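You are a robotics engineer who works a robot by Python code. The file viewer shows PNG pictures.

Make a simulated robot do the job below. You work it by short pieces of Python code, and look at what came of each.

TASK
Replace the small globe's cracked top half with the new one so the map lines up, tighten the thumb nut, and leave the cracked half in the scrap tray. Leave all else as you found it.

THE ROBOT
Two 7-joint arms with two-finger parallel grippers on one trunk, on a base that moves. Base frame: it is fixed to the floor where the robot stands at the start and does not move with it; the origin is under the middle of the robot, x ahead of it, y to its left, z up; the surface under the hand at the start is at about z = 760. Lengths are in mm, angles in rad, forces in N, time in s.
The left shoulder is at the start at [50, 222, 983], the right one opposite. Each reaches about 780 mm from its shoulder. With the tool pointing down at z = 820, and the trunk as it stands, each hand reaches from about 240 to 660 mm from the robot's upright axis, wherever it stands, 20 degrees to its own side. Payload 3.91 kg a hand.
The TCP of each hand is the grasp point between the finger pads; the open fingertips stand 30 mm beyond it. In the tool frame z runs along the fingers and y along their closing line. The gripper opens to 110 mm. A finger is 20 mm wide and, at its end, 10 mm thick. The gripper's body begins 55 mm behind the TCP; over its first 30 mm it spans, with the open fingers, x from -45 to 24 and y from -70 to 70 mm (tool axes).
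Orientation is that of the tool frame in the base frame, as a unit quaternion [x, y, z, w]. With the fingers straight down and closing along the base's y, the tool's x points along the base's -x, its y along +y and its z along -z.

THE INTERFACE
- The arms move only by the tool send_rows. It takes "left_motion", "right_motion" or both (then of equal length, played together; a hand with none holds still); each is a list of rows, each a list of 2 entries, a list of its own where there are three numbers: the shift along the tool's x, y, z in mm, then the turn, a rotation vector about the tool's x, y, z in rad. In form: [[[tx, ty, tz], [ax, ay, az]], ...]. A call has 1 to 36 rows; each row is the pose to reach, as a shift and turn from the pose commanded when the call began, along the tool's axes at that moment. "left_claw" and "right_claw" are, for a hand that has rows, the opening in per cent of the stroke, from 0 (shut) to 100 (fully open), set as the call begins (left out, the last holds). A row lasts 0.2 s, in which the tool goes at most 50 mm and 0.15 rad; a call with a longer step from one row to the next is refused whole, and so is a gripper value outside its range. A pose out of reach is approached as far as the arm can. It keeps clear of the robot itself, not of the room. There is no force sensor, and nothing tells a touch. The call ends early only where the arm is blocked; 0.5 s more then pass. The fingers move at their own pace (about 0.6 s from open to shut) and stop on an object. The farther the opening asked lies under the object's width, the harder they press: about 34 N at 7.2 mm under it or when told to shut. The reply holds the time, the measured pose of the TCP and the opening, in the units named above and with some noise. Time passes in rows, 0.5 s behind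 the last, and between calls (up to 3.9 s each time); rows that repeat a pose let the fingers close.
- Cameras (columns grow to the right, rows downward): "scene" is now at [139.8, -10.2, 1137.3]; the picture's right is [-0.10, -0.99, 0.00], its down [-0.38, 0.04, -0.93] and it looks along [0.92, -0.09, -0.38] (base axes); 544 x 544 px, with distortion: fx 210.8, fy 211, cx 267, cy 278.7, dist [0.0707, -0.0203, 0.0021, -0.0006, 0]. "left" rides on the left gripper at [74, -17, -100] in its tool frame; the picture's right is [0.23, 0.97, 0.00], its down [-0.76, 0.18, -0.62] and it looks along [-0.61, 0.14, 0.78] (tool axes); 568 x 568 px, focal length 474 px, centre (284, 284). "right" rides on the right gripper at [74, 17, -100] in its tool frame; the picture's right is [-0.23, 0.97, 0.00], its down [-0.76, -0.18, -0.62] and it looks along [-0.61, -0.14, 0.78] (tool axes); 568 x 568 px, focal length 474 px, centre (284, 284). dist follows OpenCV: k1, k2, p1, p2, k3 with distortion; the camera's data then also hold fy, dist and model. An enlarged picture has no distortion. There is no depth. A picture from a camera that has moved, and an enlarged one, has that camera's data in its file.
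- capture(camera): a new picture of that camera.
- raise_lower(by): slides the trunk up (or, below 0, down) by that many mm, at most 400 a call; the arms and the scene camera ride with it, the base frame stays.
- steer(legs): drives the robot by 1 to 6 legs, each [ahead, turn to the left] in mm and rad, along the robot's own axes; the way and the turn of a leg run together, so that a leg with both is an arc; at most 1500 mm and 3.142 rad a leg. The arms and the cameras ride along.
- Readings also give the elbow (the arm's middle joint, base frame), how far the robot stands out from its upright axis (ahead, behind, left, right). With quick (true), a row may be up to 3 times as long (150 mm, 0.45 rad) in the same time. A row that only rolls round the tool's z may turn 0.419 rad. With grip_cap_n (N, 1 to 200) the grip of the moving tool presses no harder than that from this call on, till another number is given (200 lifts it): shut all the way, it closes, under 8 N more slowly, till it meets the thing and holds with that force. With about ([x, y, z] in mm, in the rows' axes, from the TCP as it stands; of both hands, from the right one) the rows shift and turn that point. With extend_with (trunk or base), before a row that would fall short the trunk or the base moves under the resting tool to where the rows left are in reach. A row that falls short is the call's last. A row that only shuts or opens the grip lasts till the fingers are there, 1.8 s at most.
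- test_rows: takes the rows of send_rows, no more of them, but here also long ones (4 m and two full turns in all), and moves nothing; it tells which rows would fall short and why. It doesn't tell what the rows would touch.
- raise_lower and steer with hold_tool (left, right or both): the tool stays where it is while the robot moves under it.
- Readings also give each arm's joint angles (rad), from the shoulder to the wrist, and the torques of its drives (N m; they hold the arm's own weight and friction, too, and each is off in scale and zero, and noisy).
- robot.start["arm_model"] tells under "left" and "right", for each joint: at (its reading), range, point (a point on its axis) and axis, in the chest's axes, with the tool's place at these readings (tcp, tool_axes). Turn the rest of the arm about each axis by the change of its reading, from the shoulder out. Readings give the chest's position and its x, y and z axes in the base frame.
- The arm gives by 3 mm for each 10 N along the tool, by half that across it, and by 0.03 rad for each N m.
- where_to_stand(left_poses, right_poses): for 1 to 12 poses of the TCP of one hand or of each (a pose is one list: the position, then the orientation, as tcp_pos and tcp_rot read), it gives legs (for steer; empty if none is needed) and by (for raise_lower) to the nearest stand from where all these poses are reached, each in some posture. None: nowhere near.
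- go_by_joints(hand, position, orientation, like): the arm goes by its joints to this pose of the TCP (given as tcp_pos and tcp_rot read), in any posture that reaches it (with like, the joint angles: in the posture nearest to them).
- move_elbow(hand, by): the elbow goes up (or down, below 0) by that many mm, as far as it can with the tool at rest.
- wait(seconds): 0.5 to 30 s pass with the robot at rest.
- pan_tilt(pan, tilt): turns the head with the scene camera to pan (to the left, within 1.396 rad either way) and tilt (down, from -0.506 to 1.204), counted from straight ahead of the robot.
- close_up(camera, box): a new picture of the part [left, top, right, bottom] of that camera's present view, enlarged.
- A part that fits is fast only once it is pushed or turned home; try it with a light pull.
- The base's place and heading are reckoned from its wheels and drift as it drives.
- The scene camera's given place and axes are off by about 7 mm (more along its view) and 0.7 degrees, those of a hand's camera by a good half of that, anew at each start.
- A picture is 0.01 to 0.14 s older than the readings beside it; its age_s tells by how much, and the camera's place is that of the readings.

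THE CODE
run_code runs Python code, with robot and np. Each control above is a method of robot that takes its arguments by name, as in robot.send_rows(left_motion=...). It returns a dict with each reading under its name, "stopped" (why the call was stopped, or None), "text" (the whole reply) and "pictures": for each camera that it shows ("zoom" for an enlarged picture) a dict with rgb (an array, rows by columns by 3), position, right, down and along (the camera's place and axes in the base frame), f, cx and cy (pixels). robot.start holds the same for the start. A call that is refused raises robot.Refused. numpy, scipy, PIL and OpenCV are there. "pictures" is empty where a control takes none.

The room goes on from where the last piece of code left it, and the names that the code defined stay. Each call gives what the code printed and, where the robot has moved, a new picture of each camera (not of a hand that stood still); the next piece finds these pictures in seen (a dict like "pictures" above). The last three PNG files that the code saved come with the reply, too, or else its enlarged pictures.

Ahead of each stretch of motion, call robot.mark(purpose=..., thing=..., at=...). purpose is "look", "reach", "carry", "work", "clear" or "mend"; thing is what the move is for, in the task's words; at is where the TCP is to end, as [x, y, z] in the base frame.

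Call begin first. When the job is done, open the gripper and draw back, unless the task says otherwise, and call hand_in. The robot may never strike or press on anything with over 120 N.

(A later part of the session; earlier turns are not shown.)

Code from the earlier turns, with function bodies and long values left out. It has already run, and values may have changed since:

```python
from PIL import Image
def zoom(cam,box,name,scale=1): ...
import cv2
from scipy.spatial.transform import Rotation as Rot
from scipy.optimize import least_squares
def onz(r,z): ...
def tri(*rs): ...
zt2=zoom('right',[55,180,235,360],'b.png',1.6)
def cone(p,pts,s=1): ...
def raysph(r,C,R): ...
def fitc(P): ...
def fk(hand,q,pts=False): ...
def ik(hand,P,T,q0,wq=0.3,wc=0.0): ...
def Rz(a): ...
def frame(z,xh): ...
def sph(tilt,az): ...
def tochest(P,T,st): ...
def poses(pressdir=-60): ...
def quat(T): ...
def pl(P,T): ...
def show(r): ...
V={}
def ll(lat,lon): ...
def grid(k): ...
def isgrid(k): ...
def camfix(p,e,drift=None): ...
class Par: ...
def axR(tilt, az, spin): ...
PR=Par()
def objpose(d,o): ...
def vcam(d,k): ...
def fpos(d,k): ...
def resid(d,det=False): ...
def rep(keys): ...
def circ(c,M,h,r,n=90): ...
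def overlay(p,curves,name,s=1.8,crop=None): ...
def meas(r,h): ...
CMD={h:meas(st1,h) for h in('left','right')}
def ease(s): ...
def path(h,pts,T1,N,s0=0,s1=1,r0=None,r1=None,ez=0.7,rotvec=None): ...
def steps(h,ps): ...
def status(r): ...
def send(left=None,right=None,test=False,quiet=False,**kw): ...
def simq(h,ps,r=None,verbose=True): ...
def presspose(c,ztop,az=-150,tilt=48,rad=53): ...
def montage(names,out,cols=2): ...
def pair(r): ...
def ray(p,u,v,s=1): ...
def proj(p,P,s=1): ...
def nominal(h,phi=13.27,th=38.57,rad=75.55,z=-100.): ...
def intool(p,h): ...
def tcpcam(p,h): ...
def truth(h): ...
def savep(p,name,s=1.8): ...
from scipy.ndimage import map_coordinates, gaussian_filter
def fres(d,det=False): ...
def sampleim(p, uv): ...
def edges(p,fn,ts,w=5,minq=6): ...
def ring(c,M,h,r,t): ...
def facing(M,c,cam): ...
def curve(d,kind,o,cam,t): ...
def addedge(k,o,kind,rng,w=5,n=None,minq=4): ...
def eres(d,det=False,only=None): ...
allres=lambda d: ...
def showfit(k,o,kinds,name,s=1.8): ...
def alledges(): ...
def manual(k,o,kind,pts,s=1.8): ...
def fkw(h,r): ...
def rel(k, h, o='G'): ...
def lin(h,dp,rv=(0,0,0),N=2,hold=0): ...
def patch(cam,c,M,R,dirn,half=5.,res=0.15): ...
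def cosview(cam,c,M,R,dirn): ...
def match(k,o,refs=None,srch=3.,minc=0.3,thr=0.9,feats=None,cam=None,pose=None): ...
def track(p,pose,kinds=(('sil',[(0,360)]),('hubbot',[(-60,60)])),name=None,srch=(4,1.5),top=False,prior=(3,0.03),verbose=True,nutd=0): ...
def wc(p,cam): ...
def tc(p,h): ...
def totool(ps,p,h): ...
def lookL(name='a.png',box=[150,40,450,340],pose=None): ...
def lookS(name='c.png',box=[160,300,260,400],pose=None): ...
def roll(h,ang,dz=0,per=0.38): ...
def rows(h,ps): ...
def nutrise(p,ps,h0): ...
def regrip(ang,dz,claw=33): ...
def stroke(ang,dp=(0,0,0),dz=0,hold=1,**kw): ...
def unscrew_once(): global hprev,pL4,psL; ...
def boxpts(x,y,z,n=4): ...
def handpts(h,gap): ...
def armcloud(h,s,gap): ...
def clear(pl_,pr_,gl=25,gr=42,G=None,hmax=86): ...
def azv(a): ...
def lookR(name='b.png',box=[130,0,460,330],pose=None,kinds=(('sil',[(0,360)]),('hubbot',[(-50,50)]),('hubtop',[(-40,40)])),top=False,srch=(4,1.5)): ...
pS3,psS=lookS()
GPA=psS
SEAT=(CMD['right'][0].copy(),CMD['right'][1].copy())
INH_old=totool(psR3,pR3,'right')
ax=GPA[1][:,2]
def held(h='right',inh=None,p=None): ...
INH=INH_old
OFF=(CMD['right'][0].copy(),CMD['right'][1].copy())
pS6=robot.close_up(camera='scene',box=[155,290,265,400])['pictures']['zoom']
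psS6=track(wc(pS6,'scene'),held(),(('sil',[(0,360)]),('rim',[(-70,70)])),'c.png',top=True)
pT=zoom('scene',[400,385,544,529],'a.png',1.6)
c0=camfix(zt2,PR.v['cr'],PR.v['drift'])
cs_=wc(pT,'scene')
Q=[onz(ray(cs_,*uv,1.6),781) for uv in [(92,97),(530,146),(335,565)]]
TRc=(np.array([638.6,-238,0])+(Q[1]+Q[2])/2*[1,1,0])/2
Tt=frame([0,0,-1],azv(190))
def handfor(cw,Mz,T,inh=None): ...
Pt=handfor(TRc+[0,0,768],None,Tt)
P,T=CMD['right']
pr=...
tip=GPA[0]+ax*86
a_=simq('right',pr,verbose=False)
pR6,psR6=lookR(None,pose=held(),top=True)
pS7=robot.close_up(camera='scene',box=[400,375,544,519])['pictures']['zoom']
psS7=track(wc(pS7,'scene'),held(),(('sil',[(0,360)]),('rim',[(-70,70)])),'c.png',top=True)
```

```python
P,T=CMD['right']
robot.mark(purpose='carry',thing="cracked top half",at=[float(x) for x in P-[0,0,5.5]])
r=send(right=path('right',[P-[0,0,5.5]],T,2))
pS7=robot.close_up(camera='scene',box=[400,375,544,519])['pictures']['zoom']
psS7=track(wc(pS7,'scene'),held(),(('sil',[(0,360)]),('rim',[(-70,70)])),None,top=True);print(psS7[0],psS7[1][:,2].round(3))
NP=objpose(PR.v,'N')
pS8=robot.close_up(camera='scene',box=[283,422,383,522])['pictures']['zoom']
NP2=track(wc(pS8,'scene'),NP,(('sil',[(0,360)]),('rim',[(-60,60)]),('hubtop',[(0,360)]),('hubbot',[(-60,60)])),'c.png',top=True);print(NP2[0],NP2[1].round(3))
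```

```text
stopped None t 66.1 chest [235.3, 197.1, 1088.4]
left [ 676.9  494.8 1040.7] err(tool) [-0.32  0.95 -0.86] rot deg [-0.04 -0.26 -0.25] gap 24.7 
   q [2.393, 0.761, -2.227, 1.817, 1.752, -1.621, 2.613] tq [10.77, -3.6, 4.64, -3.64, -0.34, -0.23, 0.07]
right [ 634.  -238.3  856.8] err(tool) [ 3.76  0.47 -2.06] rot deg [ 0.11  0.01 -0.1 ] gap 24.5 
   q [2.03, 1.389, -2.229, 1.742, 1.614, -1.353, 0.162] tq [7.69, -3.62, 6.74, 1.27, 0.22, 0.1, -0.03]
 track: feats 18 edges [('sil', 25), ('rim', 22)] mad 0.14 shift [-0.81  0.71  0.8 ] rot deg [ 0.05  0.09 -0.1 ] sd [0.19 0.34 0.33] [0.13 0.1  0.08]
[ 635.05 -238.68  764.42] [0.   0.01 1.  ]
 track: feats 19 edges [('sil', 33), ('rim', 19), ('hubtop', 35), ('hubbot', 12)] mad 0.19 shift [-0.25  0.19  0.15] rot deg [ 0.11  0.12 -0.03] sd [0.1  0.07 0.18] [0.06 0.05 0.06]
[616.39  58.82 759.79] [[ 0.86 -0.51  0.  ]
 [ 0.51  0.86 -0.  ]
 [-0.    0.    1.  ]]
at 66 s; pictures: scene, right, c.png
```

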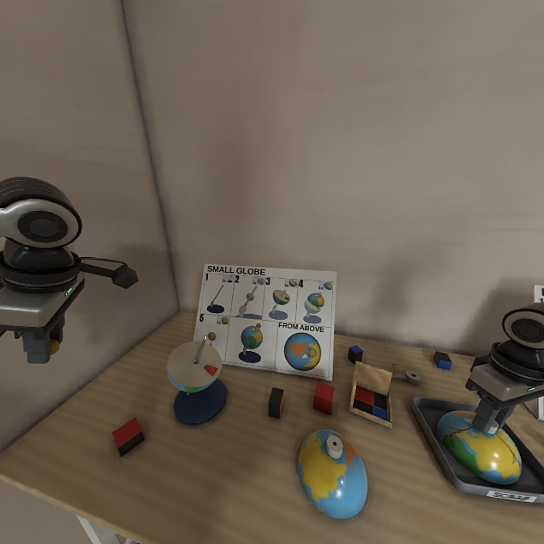

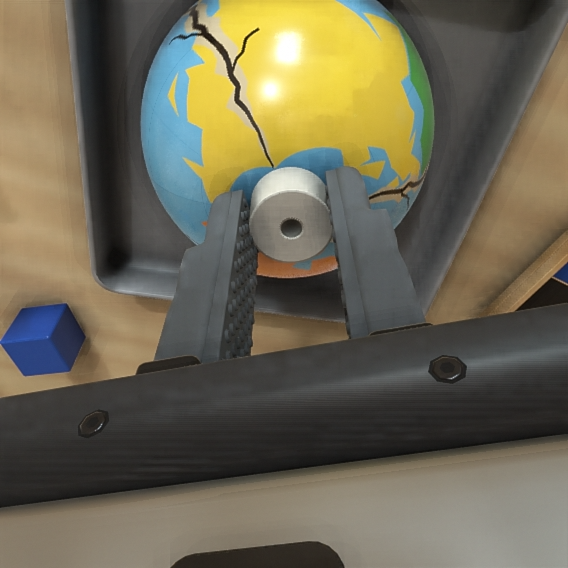

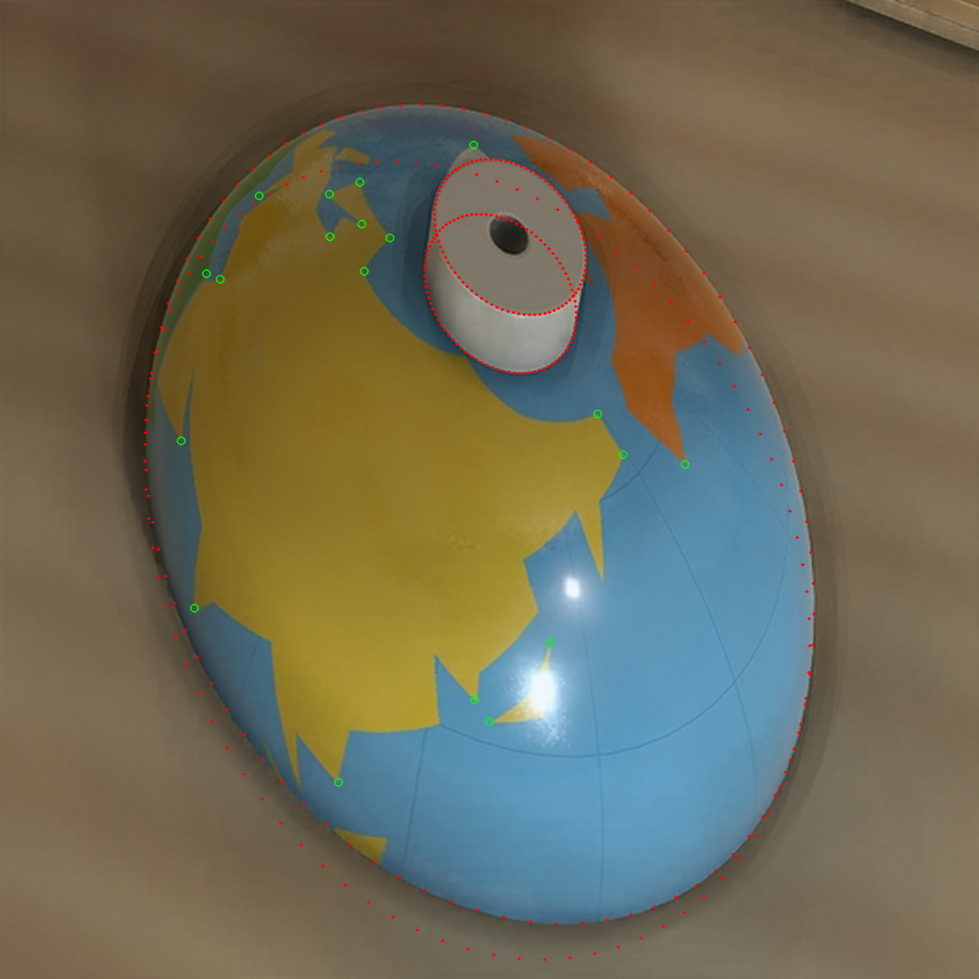

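```python
a_=np.radians(97.8);Mt=frame([0,0,-1],[np.cos(a_),np.sin(a_),0])
Mn=frame([0,0,1],NP2[1][:,0]);Tn=Mn@Mt.T;print('pick x az',np.degrees(np.arctan2(Tn[1,0],Tn[0,0])))
P,T=CMD['right'];cn=NP2[0].copy()
robot.mark(purpose='clear',thing="cracked top half",at=[float(x) for x in P+[0,0,30]])
r=send(right=[(P+[0,0,1.5],T),(P+[0,0,3],T)],right_claw=38,quiet=True)
P,T=CMD['right']
pr=path('right',[P+[0,0,12],P+[0,0,24],P+[-2,25,48],np.array([622,-60,915.]),cn+[0,-12,146],cn+[0,0,122]],Tn,15,r0=0.12,r1=0.92,ez=0.7)
print(steps('right',pr));a_=simq('right',pr,verbose=False);print(a_[-1][0],[p[0].round() for p in pr[:4]])
robot.mark(purpose='reach',thing="new top half",at=[float(x) for x in pr[-1][0]])
r=send(right=pr)
pR7,psR7=lookR(pose=NP2,top=True,kinds=(('sil',[(0,360)]),('hubbot',[(-50,50)]),('hubtop',[(0,360)])))
```

```text
pick x az 128.29624545958174
(np.float64(32.90997001683318), 0.10743410594600213)
[ 1.68  0.76 -1.75  2.05  1.59 -1.44  2.2 ] [array([ 638., -238.,  868.]), array([ 638., -238.,  883.]), array([ 637., -225.,  900.]), array([ 635., -203.,  907.])]
stopped None t 70.3 chest [236.6, 197.7, 1089.2]
left [ 677.   494.9 1040.7] err(tool) [-0.38  0.84 -0.81] rot deg [-0.04 -0.26 -0.25] gap 24.7 
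   q [2.391, 0.763, -2.227, 1.819, 1.751, -1.62, 2.615] tq [11.09, -3.78, 4.83, -3.59, -0.32, -0.24, 0.06]
right [614.1  57.2 883.2] err(tool) [ 0.15 -2.8  -1.41] rot deg [0.05 0.1  0.5 ] gap 41.7 
   q [1.916, 0.705, -2.032, 2.059, 1.703, -1.248, 2.201] tq [13.04, -0.72, 6.39, 1.43, 0.07, 0.0, -0.05]
 track: feats 21 edges [('sil', 38), ('hubbot', 10), ('hubtop', 34)] mad 0.22 shift [2.07 0.05 0.25] rot deg [ 0.23 -0.22  0.14] sd [0.04 0.05 0.08] [0.05 0.05 0.04]
 hub(h=68) in tool [-1.77  1.66 54.53] axis [-0.0018, -0.005, -1.0] lon0 az 97.42
at 70 s; pictures: scene, right, b.png
```

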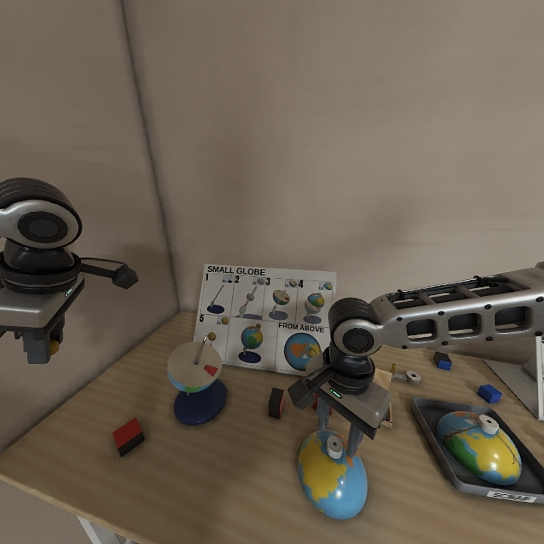

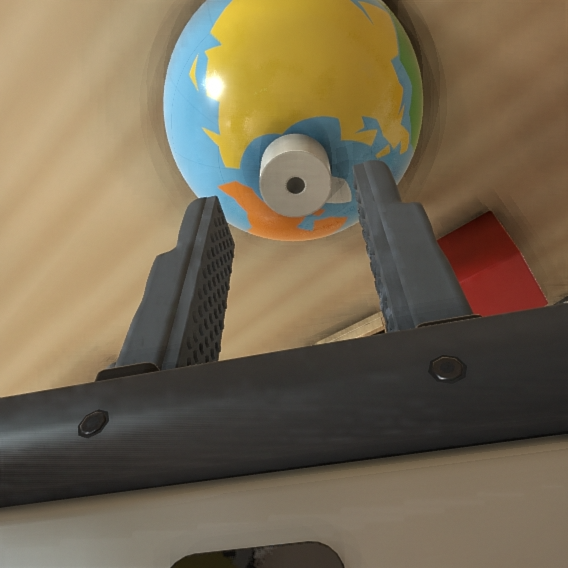

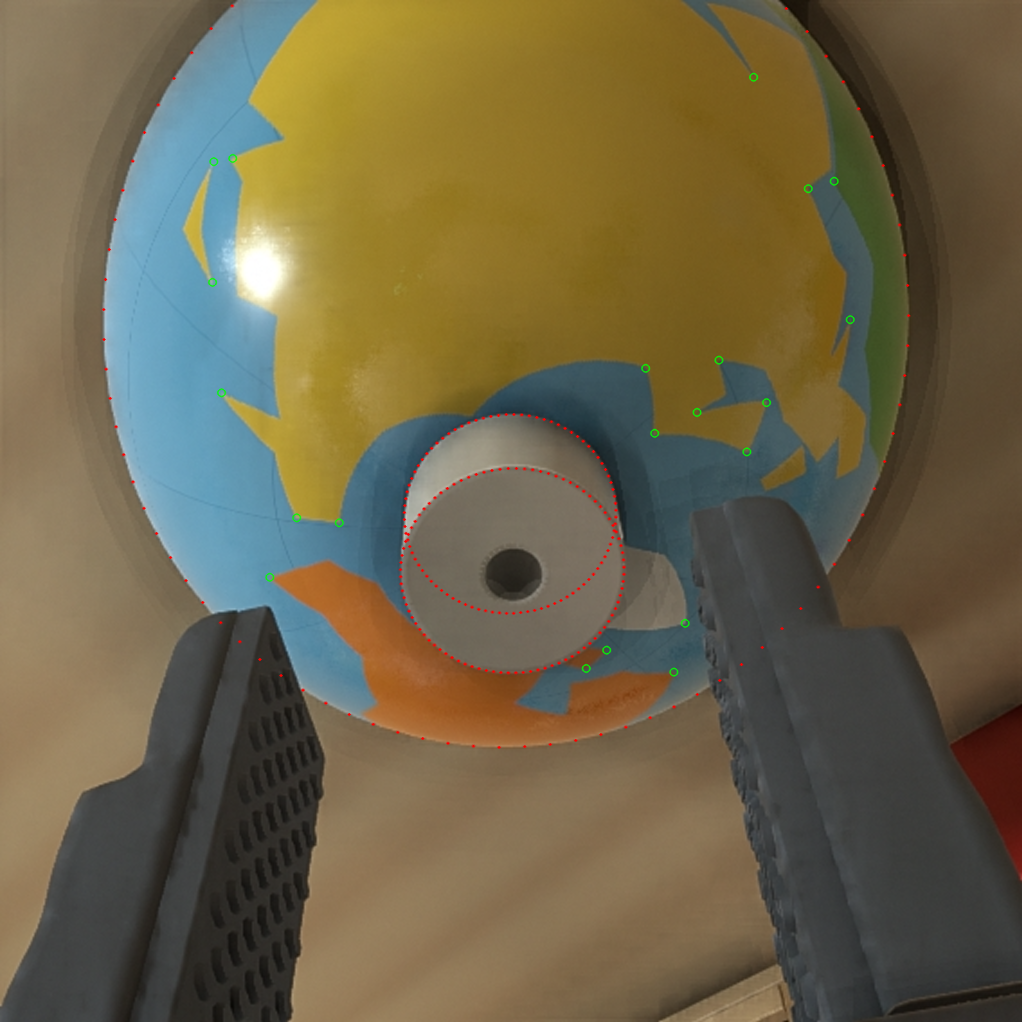

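```python
P,T=CMD['right']
pr=path('right',[P+T@np.array([-1.5,1.66,30.9])],T@Rot.from_rotvec([-0.003,0,-0.004]).as_matrix(),5,ez=0.9)
robot.mark(purpose='reach',thing="new top half",at=[float(x) for x in pr[-1][0]])
r=send(right=pr,quiet=True)
pR8,psR8=lookR(None,pose=NP2,top=True,kinds=(('sil',[(0,360)]),('hubbot',[(-50,50)]),('hubtop',[(0,360)])))
e=totool(psR8,pR8,'right');e=e[0]+e[1][:,2]*68
assert abs(e[0])<2 and abs(e[1])<2 and 22<e[2]<25.5
r=send(right=lin('right',[0,0,0],N=1),right_claw=0)
pR9,psR9=lookR(pose=NP2,top=True);INH=totool(psR9,pR9,'right')
def fitlow(p,pose,name=None,rimrg=(0,360),rodh=(8,70),det=True):
    cam=wc(p,'scene');c0,M0=pose;x=np.zeros(5)
    get=lambda x:(c0+x[:3],Rot.from_rotvec(M0[:,:2]@x[3:]).as_matrix()@M0)
    def cv(kind,ps,t):
        c,M=ps
        if kind=='rim': return ring(c,facing(M,c,cam),0,PR.v['R'][0],t)
        if kind=='sil':
            R=PR.v['R'][0];v=cam['position']-c;D=np.linalg.norm(v);return ring(c,frame(v,M0[:,2]),R*R/D,R*np.sqrt(1-R*R/D/D),t)
        F=facing(M,c,cam);return c+np.outer(t,M[:,2])+F[:,1]*(3 if kind=='r1' else -3)
    for w in(6,3,3):
        ps=get(x);Es=[]
        for kind,ts in (('rim',np.radians(np.arange(*rimrg,5.))),('sil',np.radians(np.arange(100,261,5.))),('r1',np.arange(*rodh,3.)),('r2',np.arange(*rodh,3.))):
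            if len(ts)==0: continue
            E=edges(cam,lambda t:cv(kind,ps,t),ts,w,1.2 if kind[1] in'12' else 2)
            if len(E): Es.append((kind,E))
        f=lambda x:np.concatenate([x[:3]/3,x[3:]/0.01]+[((proj(cam,cv(k,get(x),E[:,0]))-E[:,1:3])*E[:,3:5]).sum(1)/0.5 for k,E in Es])
        s=least_squares(f,x,loss='cauchy',x_scale=[1,1,1,.02,.02]);x=s.x
    ps=get(x);sd=np.sqrt(np.diag(np.linalg.inv(s.jac.T@s.jac)))
    if det: print('low',[(k,len(E)) for k,E in Es],'mad',np.median(np.abs(s.fun)).round(2),'shift(globe frame)',M0.T@x[:3],np.degrees(x[3:]),'sd',sd[:3],np.degrees(sd[3:]))
    if name:
        im=cv2.resize(p['rgb'],None,fx=1.8,fy=1.8,interpolation=cv2.INTER_CUBIC)
        for X in [cv(k,ps,E[:,0]) for k,E in Es]+[circ(*ps,85.7,2,16)]:
            for u,v in proj(cam,X,1.8): cv2.circle(im,(int(u*16),int(v*16)),16,(255,0,0),-1,cv2.LINE_AA,4)
        Image.fromarray(im).save(name)
    return ps
pS9=robot.close_up(camera='scene',box=[160,325,240,405])['pictures']['zoom']
LOW=fitlow(pS9,GPA,'c.png',rodh=(8,83))
```

```text
track: feats 15 edges [('sil', 36), ('hubbot', 10), ('hubtop', 36)] mad 0.3 shift [ 2.   -0.18  0.1 ] rot deg [ 0.28 -0.37  0.09] sd [0.04 0.04 0.07] [0.05 0.04 0.04]
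 hub(h=68) in tool [-0.79  0.25 23.63] axis [-0.0017, -0.0064, -1.0] lon0 az 97.95
stopped None t 72.2 chest [236.7, 197.7, 1089.2]
left [ 677.   494.8 1040.6] err(tool) [-0.26  0.87 -0.75] rot deg [-0.04 -0.26 -0.25] gap 24.7 
   q [2.391, 0.763, -2.227, 1.819, 1.751, -1.62, 2.615] tq [10.84, -3.29, 4.62, -3.62, -0.31, -0.23, 0.06]
right [616.4  59.5 849.9] err(tool) [ 2.04 -1.23  0.99] rot deg [0.22 0.1  0.07] gap 24.5 
   q [1.845, 0.688, -2.061, 2.04, 1.627, -1.199, 2.206] tq [14.04, -0.76, 6.49, 0.84, 0.14, -0.01, -0.01]
 track: feats 14 edges [('sil', 37), ('hubbot', 10), ('hubtop', 8)] mad 0.21 shift [ 1.74 -0.39  0.2 ] rot deg [ 0.17 -0.31  0.05] sd [0.04 0.05 0.07] [0.05 0.05 0.04]
 hub(h=68) in tool [-0.6  -0.16 23.43] axis [-0.001, -0.0041, -1.0] lon0 az 98.0
low [('rim', 70), ('sil', 33), ('r1', 25), ('r2', 25)] mad 0.42 shift(globe frame) [-0.55  0.29  0.53] [0.09 0.05] sd [0.19 0.08 0.19] [0.04 0.07]
at 72 s; pictures: scene, right, b.png, c.png
```

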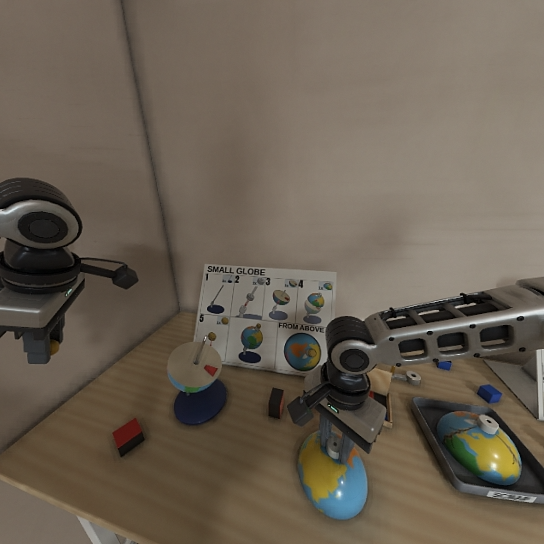

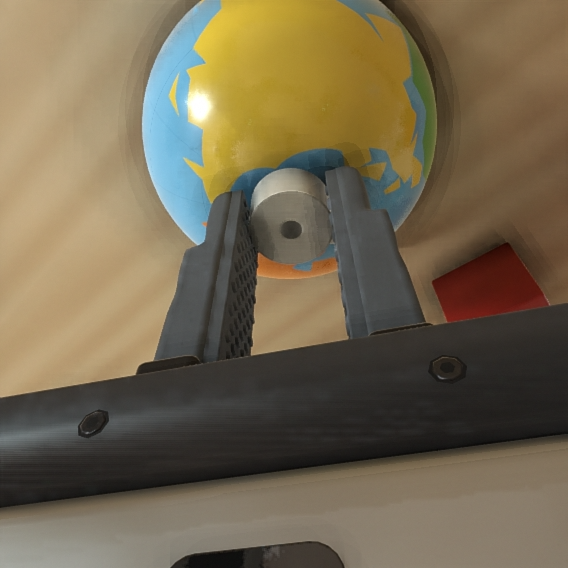

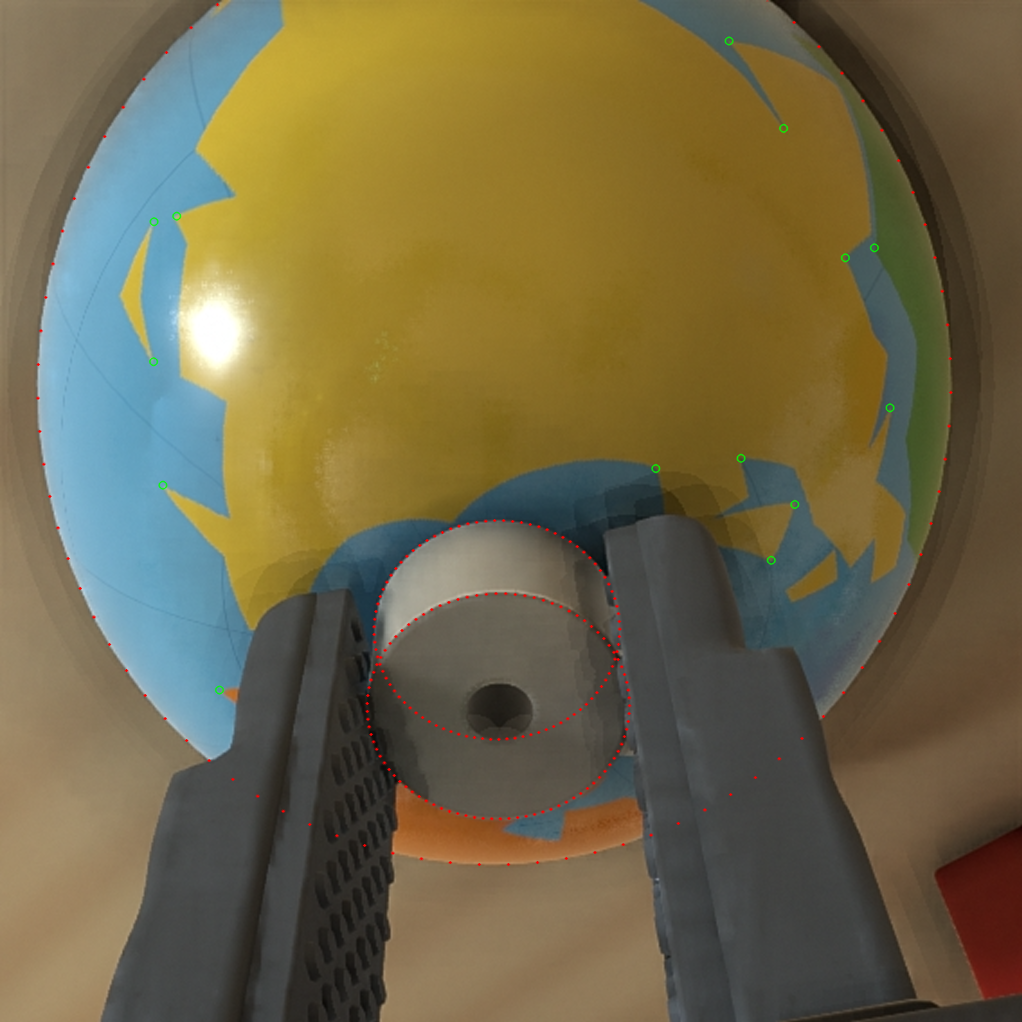

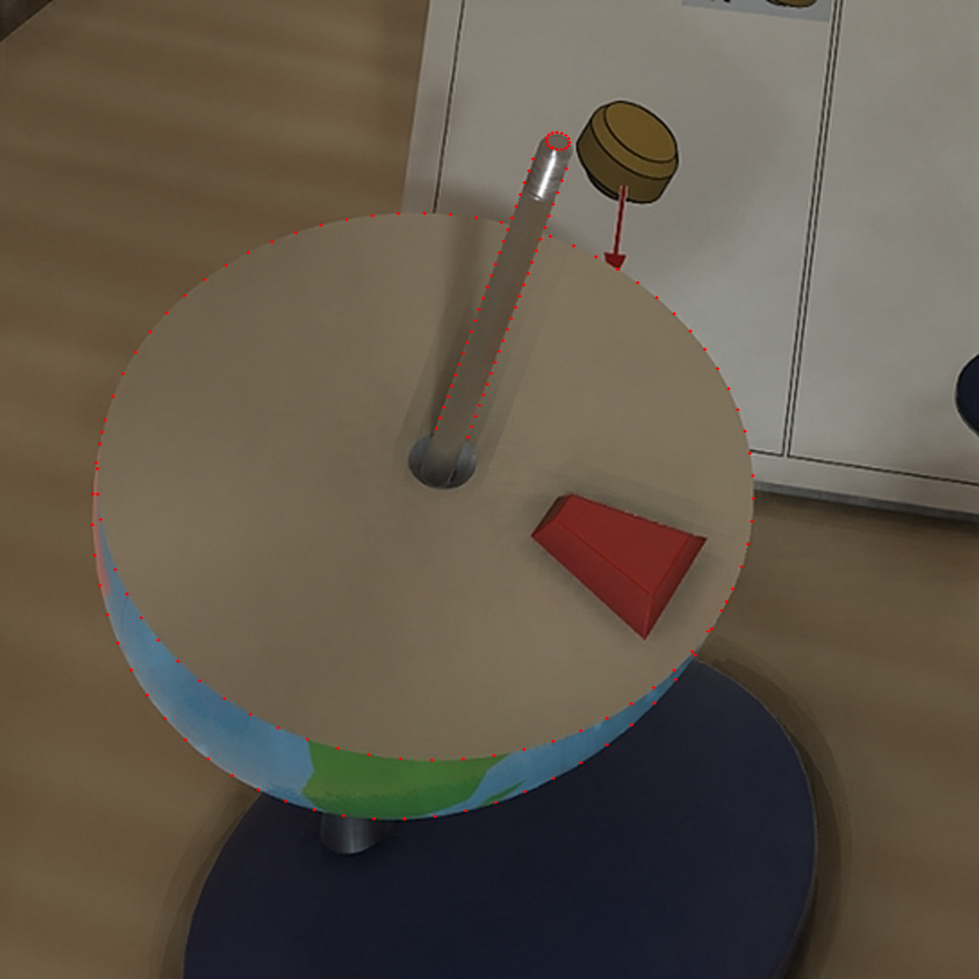

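```python
def band(p,cam,ps,lats,lons):
    c,M=ps;LA,LO=np.meshgrid(np.radians(lats),np.radians(lons),indexing='ij')
    X=np.stack([np.cos(LA)*np.cos(LO),np.cos(LA)*np.sin(LO),np.sin(LA)],-1)*PR.v['R'][0]
    return sampleim(p,proj(wc(p,cam),X.reshape(-1,3)@M.T+c).reshape(*LA.shape,2))
lons=np.arange(-10,60,0.1)
def cross(p,ps,lat,cam='scene'):
    b=band(p,cam,ps,[lat-.3,lat,lat+.3],lons).mean(0);g=gaussian_filter((b[:,1]-b[:,2])/b.sum(1),3);d=np.gradient(g);return lons[d.argmax()].round(1),lons[d.argmin()].round(1)
for lat in(-2,-4,-8):
    print(lat,'before',cross(pS3,GPA,lat),'now',cross(pS9,LOW,lat))
print('top',cross(pS3,GPA,2))
def onplane(r,c,nrm): o,d=r;return o+d*((c-o)@nrm)/(d@nrm)
for uv in [(531,535),(645,639),(707,538)]:
    y=LOW[1].T@(onplane(ray(wc(pS9,'scene'),*uv,1.8),LOW[0],LOW[1][:,2])-LOW[0]);print(y,np.hypot(*y[:2]).round(1),np.degrees(np.arctan2(y[1],y[0])).round(1))
# target: use old half's extraction as reference for the tracked-vs-true offset
# true half pose at OFF (scene): psS6 ; commanded OFF ; in-hand old
Xr=psS6[1]@(OFF[1]@INH_old[1]).T; Xt=psS6[0]-(OFF[0]+OFF[1]@INH_old[0]);print('true-cmd at OFF',Xt,np.degrees(Rot.from_matrix(Xr).as_rotvec()))
def cmdfor(cw,Mw):
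    T=Xr.T@Mw@INH[1].T;return cw-Xt-T@INH[0],T
axl=LOW[1][:,2]
Ph,Th=cmdfor(LOW[0]+axl*100,LOW[1]);print(Ph,OFF[0],np.degrees(Rot.from_matrix(OFF[1].T@Th).as_rotvec()))
P,T=CMD['right']
pr=path('right',[P+[0,0,15],P+[0,0,40],np.array([650,95,985.]),np.array([712,175,1062.]),Ph+axl*18+[-8,-18,3],Ph+axl*8,Ph],Th,24,r0=0.08,r1=0.88,ez=0.7)
print(steps('right',pr))
tip=LOW[0]+axl*86
for P_,T_ in pr:
    cw=P_+T_@INH[0];Mw=T_@INH[1];print(P_.round(),cw.round(),'tip',(Mw.T@(tip-cw)).round(0),'low dist',round(np.linalg.norm(cw-LOW[0])))
a_=simq('right',pr,verbose=False);print(a_[-1][0])
```

```text
-2 before (np.float64(11.0), np.float64(41.3)) now (np.float64(11.6), np.float64(42.0))
-4 before (np.float64(11.6), np.float64(40.0)) now (np.float64(12.2), np.float64(40.6))
-8 before (np.float64(12.9), np.float64(39.9)) now (np.float64(13.5), np.float64(40.6))
top (np.float64(9.8), np.float64(44.3))
[ 4.72 22.24 -0.  ] 22.7 78.0
[12.1 50.7  0. ] 52.1 76.6
[-13.05  50.5   -0.  ] 52.2 104.5
true-cmd at OFF [-0.72  0.18 -0.03] [0.25 0.4  0.2 ]
[ 757.32  254.68 1051.76] [ 759.58  255.44 1050.93] [ 0.52  0.16 -0.17]
(np.float64(22.357079320919098), 0.1429553220548007)
[619.  59. 857.] [619.  58. 765.] tip [252. 126. 188.] low dist 332
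[619.  59. 865.] [619.  59. 774.] tip [252. 125. 179.] low dist 330
[619.  59. 876.] [621.  59. 785.] tip [262. 104. 165.] low dist 325
[619.  59. 889.] [623.  59. 798.] tip [272.  80. 148.] low dist 321
[619.  60. 903.] [626.  61. 812.] tip [277.  51. 129.] low dist 315
[622.  63. 918.] [631.  65. 827.] tip [277.  21. 108.] low dist 306
[627.  68. 935.] [638.  72. 844.] tip [268. -10.  86.] low dist 294
[634.  76. 952.] [647.  81. 862.] tip [253. -39.  63.] low dist 280
[642.  85. 969.] [656.  92. 879.] tip [232. -65.  41.] low dist 266
[650.  95. 984.] [666. 104. 895.] tip [207. -86.  21.] low dist 251
[ 658.  105. 1000.] [675. 117. 911.] tip [ 180. -102.    2.] low dist 238
[ 667.  116. 1016.] [686. 131. 927.] tip [ 149. -110.  -16.] low dist 224
[ 678.  129. 1030.] [697. 147. 943.] tip [ 119. -111.  -31.] low dist 210
[ 689.  143. 1044.] [708. 163. 956.] tip [  90. -106.  -43.] low dist 196
[ 699.  157. 1054.] [718. 180. 967.] tip [ 64. -96. -51.] low dist 184
[ 710.  172. 1061.] [728. 197. 975.] tip [ 43. -83. -54.] low dist 172
[ 720.  186. 1065.] [737. 214. 980.] tip [ 27. -69. -53.] low dist 160
[ 730.  201. 1068.] [746. 230. 983.] tip [ 15. -52. -51.] low dist 148
[ 739.  215. 1070.] [754. 246. 986.] tip [  8. -35. -48.] low dist 139
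[ 746.  227. 1071.] [759. 260. 987.] tip [  3. -21. -43.] low dist 131
[ 751.  238. 1069.] [764. 272. 985.] tip [  1.  -9. -37.] low dist 123
[ 755.  248. 1063.] [767. 282. 980.] tip [  1.  -2. -28.] low dist 114
[ 757.  253. 1058.] [769. 287. 974.] tip [  1.   0. -20.] low dist 106
[ 757.  255. 1052.] [770. 289. 968.] tip [  1.   0. -14.] low dist 100
[ 1.8   0.18 -1.46  1.2   1.79 -1.4  -0.3 ]
at 72 s; pictures: none, as the robot has not moved
```

```python
LOW=(LOW[0],LOW[1]@Rz(np.radians(0.55)))
Ph,Th=cmdfor(LOW[0]+axl*97,LOW[1])
pr=path('right',[P+[0,0,15],P+[0,0,40],np.array([650,95,985.]),np.array([712,175,1058.]),Ph+axl*18+[-8,-18,3],Ph+axl*8,Ph],Th,24,r0=0.07,r1=0.88,ez=0.7)
print(steps('right',pr))
robot.mark(purpose='carry',thing="new top half",at=[float(x) for x in Ph])
r=send(right=pr)
def check(name='c.png',box=[155,290,265,400]):
    global INH
    p,ps=lookR(None,pose=held(),top=True);INH=totool(ps,p,'right')
    pS=robot.close_up(camera='scene',box=box)['pictures']['zoom']
    ps=track(wc(pS,'scene'),held(),(('sil',[(0,360)]),('rim',[(-70,70)])),name,top=True)
    y=LOW[1].T@(ps[0]-LOW[0]);Mr=LOW[1].T@ps[1]
    print('held in globe frame',y,'rot deg',np.degrees(Rot.from_matrix(Mr).as_rotvec()),'tip in half frame',ps[1].T@(LOW[0]+LOW[1][:,2]*85.7-ps[0]))
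    return pS,ps
pS10,psH=check()
print(fitlow(pS10,LOW,None,rimrg=(-110,110),rodh=(5,15))[0]-LOW[0])
```

```text
(np.float64(22.143652603005926), 0.1417630773729141)
stopped None t 77.5 chest [236.2, 197.5, 1089.2]
left [ 677.1  494.7 1040.7] err(tool) [-0.18  0.78 -0.87] rot deg [-0.04 -0.26 -0.25] gap 24.7 
   q [2.391, 0.763, -2.227, 1.82, 1.749, -1.618, 2.616] tq [10.64, -3.59, 4.7, -3.53, -0.29, -0.27, 0.05]
right [ 755.5  254.1 1049.3] err(tool) [ 1.78  1.79 -1.2 ] rot deg [0.09 0.07 0.29] gap 24.5 
   q [1.861, 0.182, -1.562, 1.204, 1.876, -1.328, -0.319] tq [17.57, -0.08, 6.81, 0.55, 0.18, 0.4, 0.0]
 track: feats 14 edges [('sil', 36), ('hubbot', 9), ('hubtop', 7)] mad 0.35 shift [-0.01 -0.11 -0.08] rot deg [-0.12  0.05 -0.05] sd [0.04 0.06 0.08] [0.08 0.05 0.05]
 hub(h=68) in tool [-0.63 -0.17 23.46] axis [-0.0032, -0.0041, -1.0] lon0 az 98.04
 track: feats 19 edges [('sil', 25), ('rim', 24)] mad 0.21 shift [-0.48  1.06  0.27] rot deg [ 0.31  0.17 -0.  ] sd [0.27 0.12 0.2 ] [0.08 0.13 0.1 ]
held in globe frame [ 1.25  0.61 97.84] rot deg [ 0.07  0.37 -0.07] tip in half frame [ -1.17  -0.62 -12.15]
low [('rim', 42), ('sil', 33), ('r1', 3), ('r2', 3)] mad 0.17 shift(globe frame) [-0.18  0.04 -0.09] [-0.23 -0.08] sd [0.29 0.14 0.33] [0.16 0.13]
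[ 0.17 -0.06 -0.1 ]
at 77 s; pictures: scene, right, c.png
```

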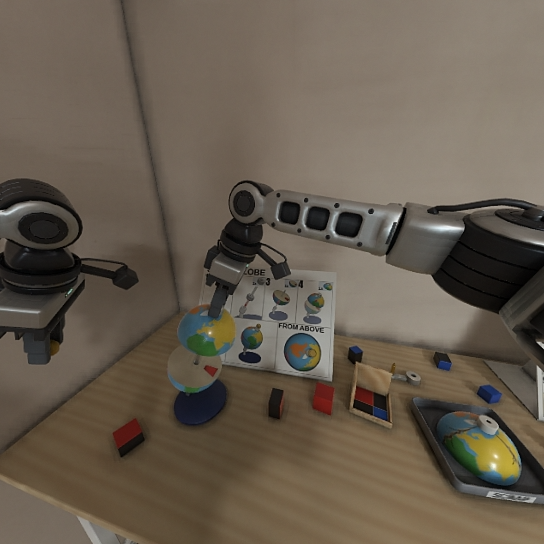

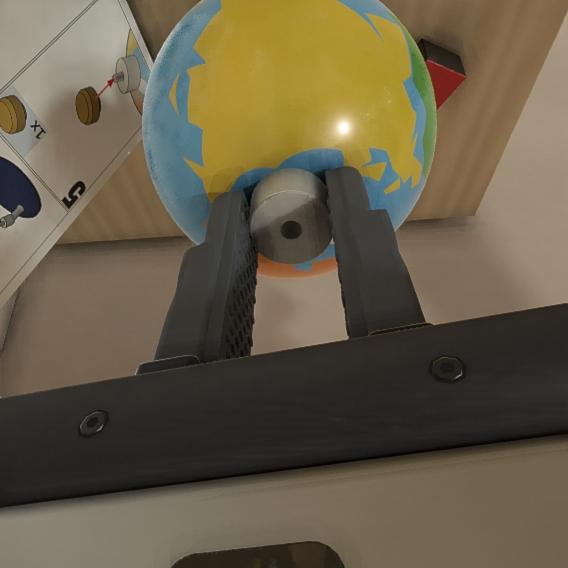

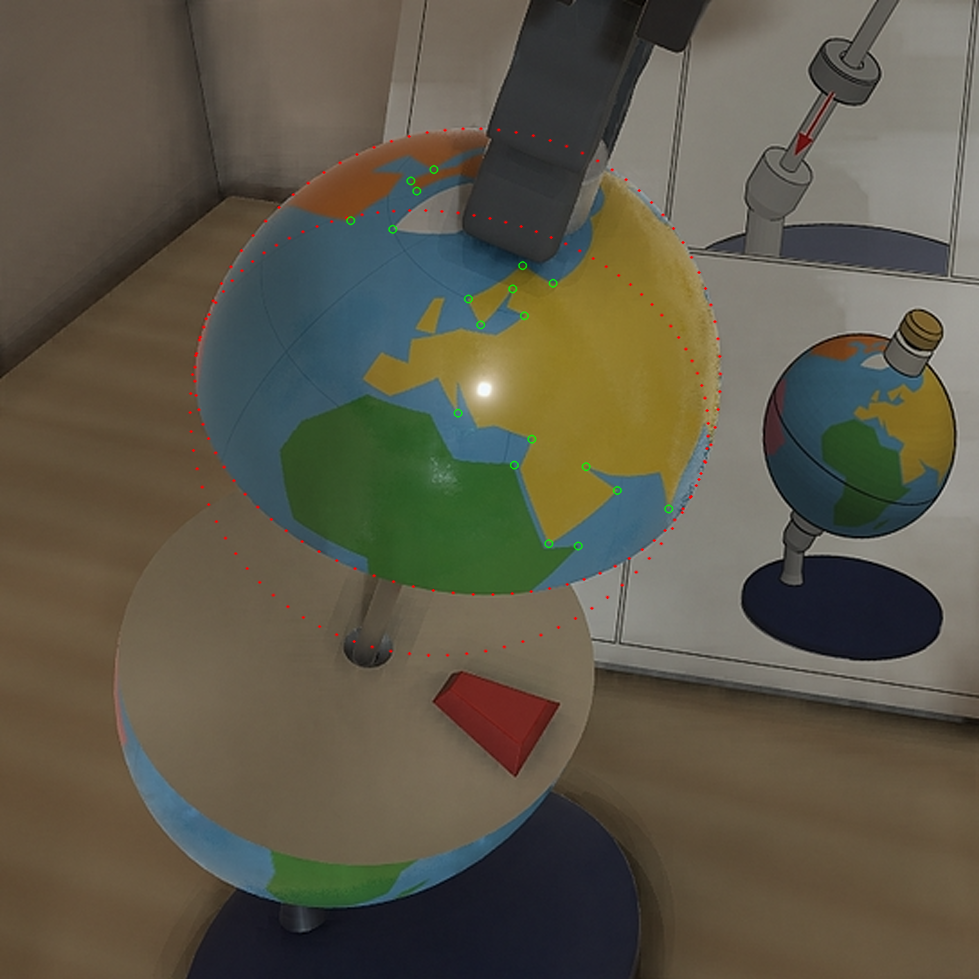

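```python
def goh(ps,h,N,gain=1.0,rot=0.0,ez=0.6):
    y=LOW[1].T@(ps[0]-LOW[0]);P,T=CMD['right']
    dP=LOW[1]@np.array([-gain*y[0],-gain*y[1],h-y[2]])
    dR=Rot.from_rotvec(rot*Rot.from_matrix(LOW[1]@ps[1].T).as_rotvec()).as_matrix()
    cw=P+T@INH[0]+dP;T1=dR@T
    return send(right=path('right',[cw-T1@INH[0]],T1,N,ez=ez))
robot.mark(purpose='carry',thing="new top half",at=[float(x) for x in Ph-axl*97])
r=goh(psH,88.5,3,1.0,0.7)
pS10,psH=check()
y=LOW[1].T@(psH[0]-LOW[0])
if np.hypot(*y[:2])<1.3:
    r=goh(psH,79,4,0.7);pS10,psH=check()
    print(fitlow(pS10,LOW,None,rimrg=(-95,95),rodh=(5,5))[0]-LOW[0])
```

```text
stopped None t 78.4 chest [236.2, 197.5, 1089.2]
left [ 677.1  494.9 1040.5] err(tool) [-0.29  0.78 -0.61] rot deg [-0.04 -0.26 -0.25] gap 24.7 
   q [2.391, 0.763, -2.227, 1.82, 1.749, -1.618, 2.616] tq [11.04, -3.39, 4.67, -3.49, -0.3, -0.22, 0.05]
right [ 759.3  259.7 1041.4] err(tool) [-0.53  1.33 -0.7 ] rot deg [0.34 0.15 0.34] gap 24.5 
   q [1.843, 0.166, -1.566, 1.189, 1.866, -1.316, -0.325] tq [17.9, 0.41, 7.17, 0.39, 0.09, 0.38, 0.0]
 track: feats 14 edges [('sil', 35), ('hubbot', 9), ('hubtop', 8)] mad 0.38 shift [-0.   -0.   -0.05] rot deg [-0.05  0.01 -0.  ] sd [0.04 0.06 0.09] [0.08 0.05 0.05]
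 hub(h=68) in tool [-0.66 -0.17 23.5 ] axis [-0.004, -0.0042, -1.0] lon0 az 98.05
 track: feats 19 edges [('sil', 24), ('rim', 24)] mad 0.25 shift [ 0.39  0.78 -0.06] rot deg [0.23 0.19 0.05] sd [0.28 0.13 0.23] [0.09 0.14 0.11]
held in globe frame [-0.37 -0.86 87.83] rot deg [ 0.06  0.23 -0.08] tip in half frame [ 0.38  0.86 -2.13]
stopped None t 79.5 chest [236.2, 197.6, 1089.2]
left [ 677.1  494.9 1040.5] err(tool) [-0.29  0.78 -0.61] rot deg [-0.04 -0.26 -0.25] gap 24.7 
   q [2.391, 0.763, -2.227, 1.82, 1.749, -1.618, 2.616] tq [10.88, -3.47, 4.71, -3.69, -0.3, -0.27, 0.05]
right [ 759.3  262.8 1031.3] err(tool) [0.04 2.16 0.9 ] rot deg [0.4  0.04 0.26] gap 24.5 
   q [1.827, 0.161, -1.571, 1.187, 1.854, -1.302, -0.325] tq [18.21, -0.16, 7.13, 0.41, 0.09, 0.3, -0.06]
 track: feats 14 edges [('sil', 36), ('hubbot', 9), ('hubtop', 7)] mad 0.32 shift [0.01 0.02 0.07] rot deg [ 0.08 -0.03 -0.  ] sd [0.04 0.06 0.08] [0.07 0.05 0.05]
 hub(h=68) in tool [-0.62 -0.16 23.44] axis [-0.0026, -0.004, -1.0] lon0 az 98.05
 track: feats 19 edges [('sil', 26), ('rim', 24)] mad 0.28 shift [-2.1   1.6  -0.16] rot deg [0.35 0.11 0.03] sd [0.29 0.14 0.24] [0.09 0.14 0.11]
held in globe frame [-1.05 -0.05 78.5 ] rot deg [-0.02  0.3  -0.08] tip in half frame [1.01 0.04 7.2 ]
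low [('rim', 36), ('sil', 33)] mad 0.13 shift(globe frame) [-0.23 -0.01 -0.22] [-0.29 -0.09] sd [0.39 0.18 0.45] [0.19 0.13]
[ 0.25  0.01 -0.2 ]
at 80 s; pictures: scene, right, c.png
```

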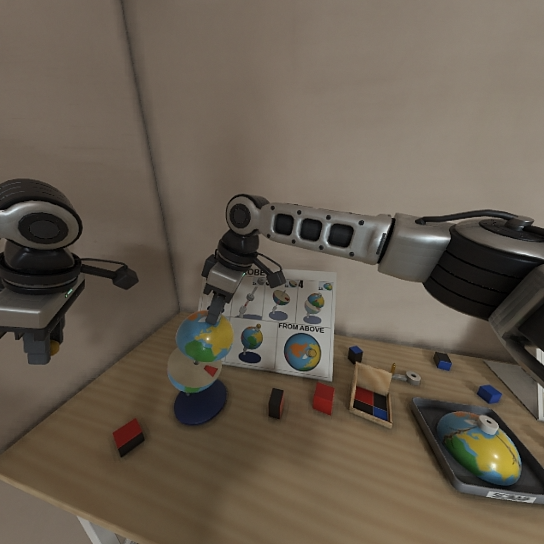

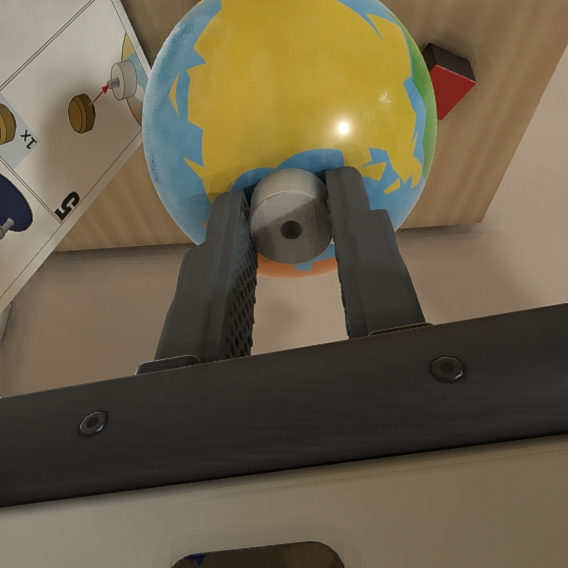

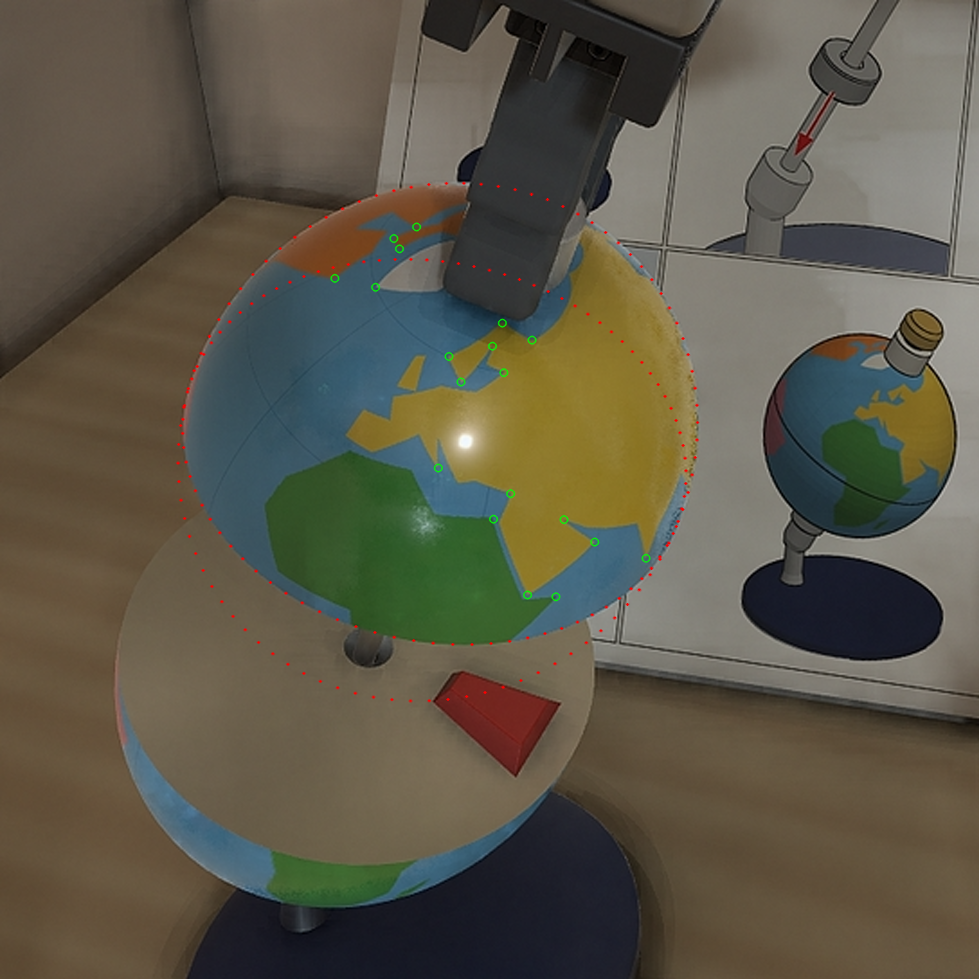

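```python
P,T=CMD['right'];y=LOW[1].T@(psH[0]-LOW[0])
A=P+LOW[1]@np.array([-0.5*y[0],-0.5*y[1],12-y[2]])
B=SEAT[0]+SEAT[1]@INH_old[0]+axl*12+(LOW[0]-GPA[0])*0-T@INH[0]
print(A,B,LOW[1].T@(B-A))
tgt=A+LOW[1]@((LOW[1].T@(B-A))*[0.5,0.5,0])
r=send(right=path('right',[tgt],T,10,ez=0.6))
pS10,psH=check()
print(fitlow(pS10,LOW,None,rimrg=(-70,70),rodh=(5,5))[0]-LOW[0])
```

```text
[769.17 287.06 971.15] [771.16 288.39 970.38] [-1.45 -1.44 -1.46]
stopped None t 82.0 chest [235.4, 197.9, 1087.6]
left [ 677.1  494.7 1040.6] err(tool) [-0.14  0.8  -0.78] rot deg [-0.04 -0.26 -0.25] gap 24.7 
   q [2.391, 0.761, -2.227, 1.819, 1.751, -1.62, 2.615] tq [10.85, -3.36, 4.65, -3.72, -0.33, -0.26, 0.06]
right [769.2 286.6 970.7] err(tool) [1.2  0.73 0.24] rot deg [0.25 0.08 0.36] gap 24.5 
   q [1.733, 0.086, -1.632, 1.127, 1.803, -1.199, -0.332] tq [18.0, 0.19, 6.79, 0.98, 0.17, 0.28, -0.03]
 track: feats 14 edges [('sil', 36), ('hubbot', 9), ('hubtop', 7)] mad 0.21 shift [0.   0.02 0.06] rot deg [ 0.05 -0.   -0.  ] sd [0.04 0.06 0.06] [0.06 0.05 0.05]
 hub(h=68) in tool [-0.6  -0.17 23.4 ] axis [-0.0019, -0.0041, -1.0] lon0 az 98.06
 track: feats 19 edges [('sil', 24), ('rim', 24)] mad 0.26 shift [-1.55  1.42 -0.04] rot deg [ 0.26  0.13 -0.  ] sd [0.31 0.17 0.29] [0.1  0.13 0.11]
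held in globe frame [-0.5  -0.21 13.04] rot deg [ 0.02  0.29 -0.18] tip in half frame [ 0.14  0.23 72.66]
low [('rim', 26), ('sil', 31)] mad 0.14 shift(globe frame) [-0.41 -0.04 -0.55] [-0.1  -0.19] sd [0.75 0.34 0.88] [0.22 0.15]
[ 0.47  0.11 -0.49]
at 82 s; pictures: scene, right, c.png
```

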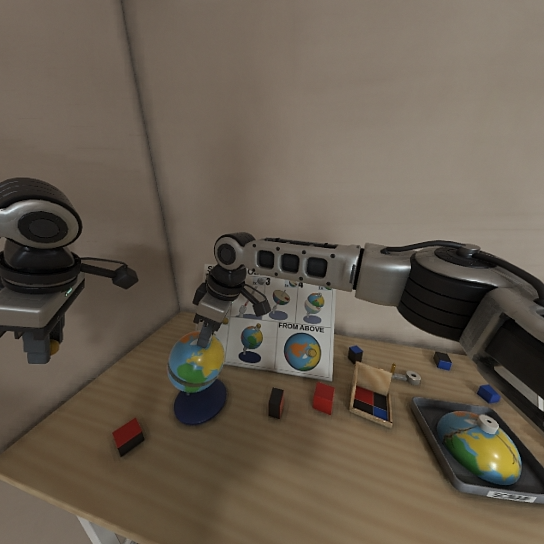

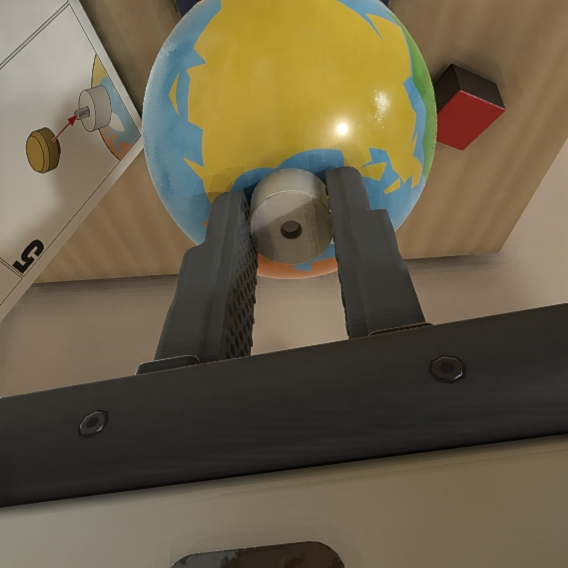

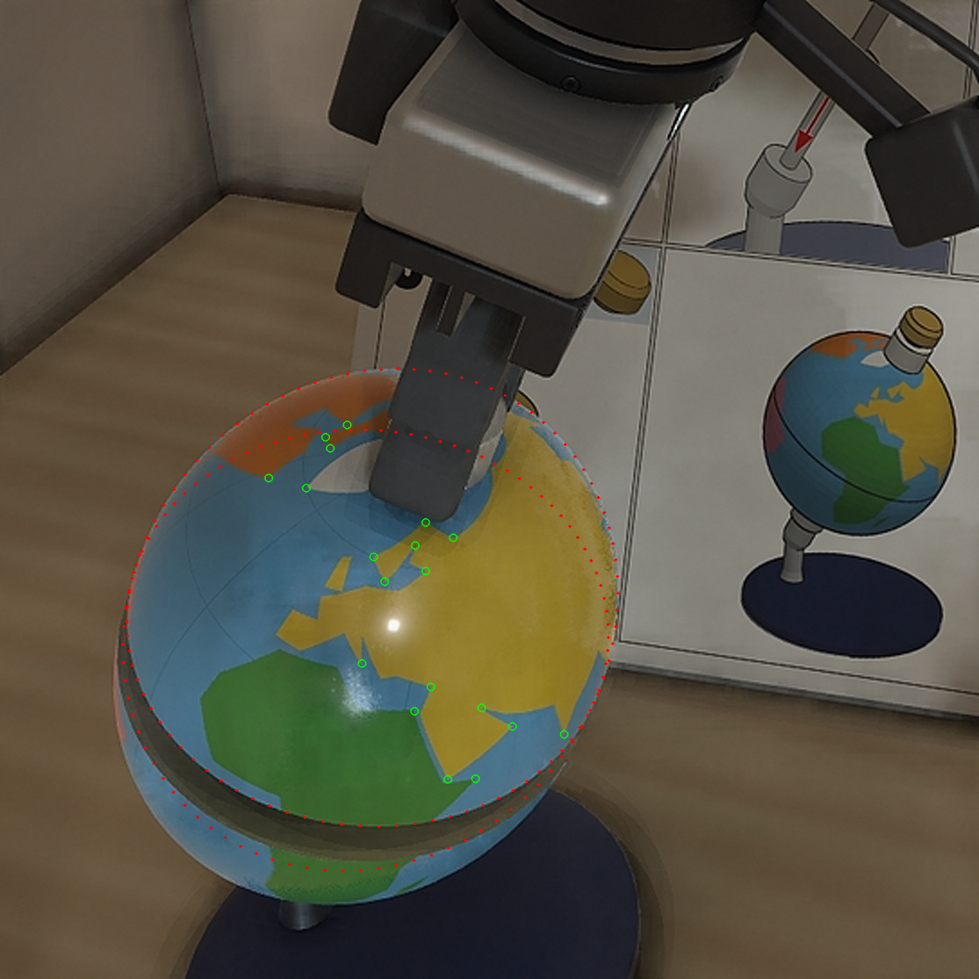

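```python
r=goh(psH,-2.8,5,0.0,ez=0.8)
pS10,psH=check(box=[160,325,240,405])
pz=zoom('right',[245,170,335,260],'a.png',1.6)
pz2=zoom('scene',[165,365,225,405],'b.png',1.8)
```

```text
stopped None t 83.2 chest [235.0, 197.6, 1087.7]
left [ 676.8  494.5 1040.9] err(tool) [-0.13  1.06 -1.17] rot deg [-0.04 -0.26 -0.25] gap 24.7 
   q [2.391, 0.761, -2.227, 1.819, 1.751, -1.62, 2.615] tq [10.71, -3.29, 4.61, -3.5, -0.31, -0.21, 0.07]
right [770.  291.6 959.9] err(tool) [ 0.76  1.48 -3.71] rot deg [-0.02  0.01  0.26] gap 24.5 
   q [1.707, 0.065, -1.635, 1.101, 1.789, -1.183, -0.34] tq [16.01, -0.79, 5.93, 0.52, 0.06, 0.34, -0.05]
 track: feats 14 edges [('sil', 36), ('hubbot', 9), ('hubtop', 8)] mad 0.26 shift [0.01 0.02 0.01] rot deg [ 0.04 -0.02 -0.03] sd [0.04 0.06 0.06] [0.06 0.05 0.05]
 hub(h=68) in tool [-0.58 -0.15 23.4 ] axis [-0.0012, -0.0036, -1.0] lon0 az 98.08
 track: feats 19 edges [('sil', 23), ('rim', 23)] mad 0.49 shift [-2.47  2.17 -0.55] rot deg [0.19 0.23 0.13] sd [0.29 0.14 0.24] [0.08 0.1  0.1 ]
held in globe frame [ 0.12 -0.19  0.4 ] rot deg [-0.05  0.11 -0.17] tip in half frame [-0.28  0.12 85.3 ]
at 83 s; pictures: scene, right, c.png, a.png, b.png
```

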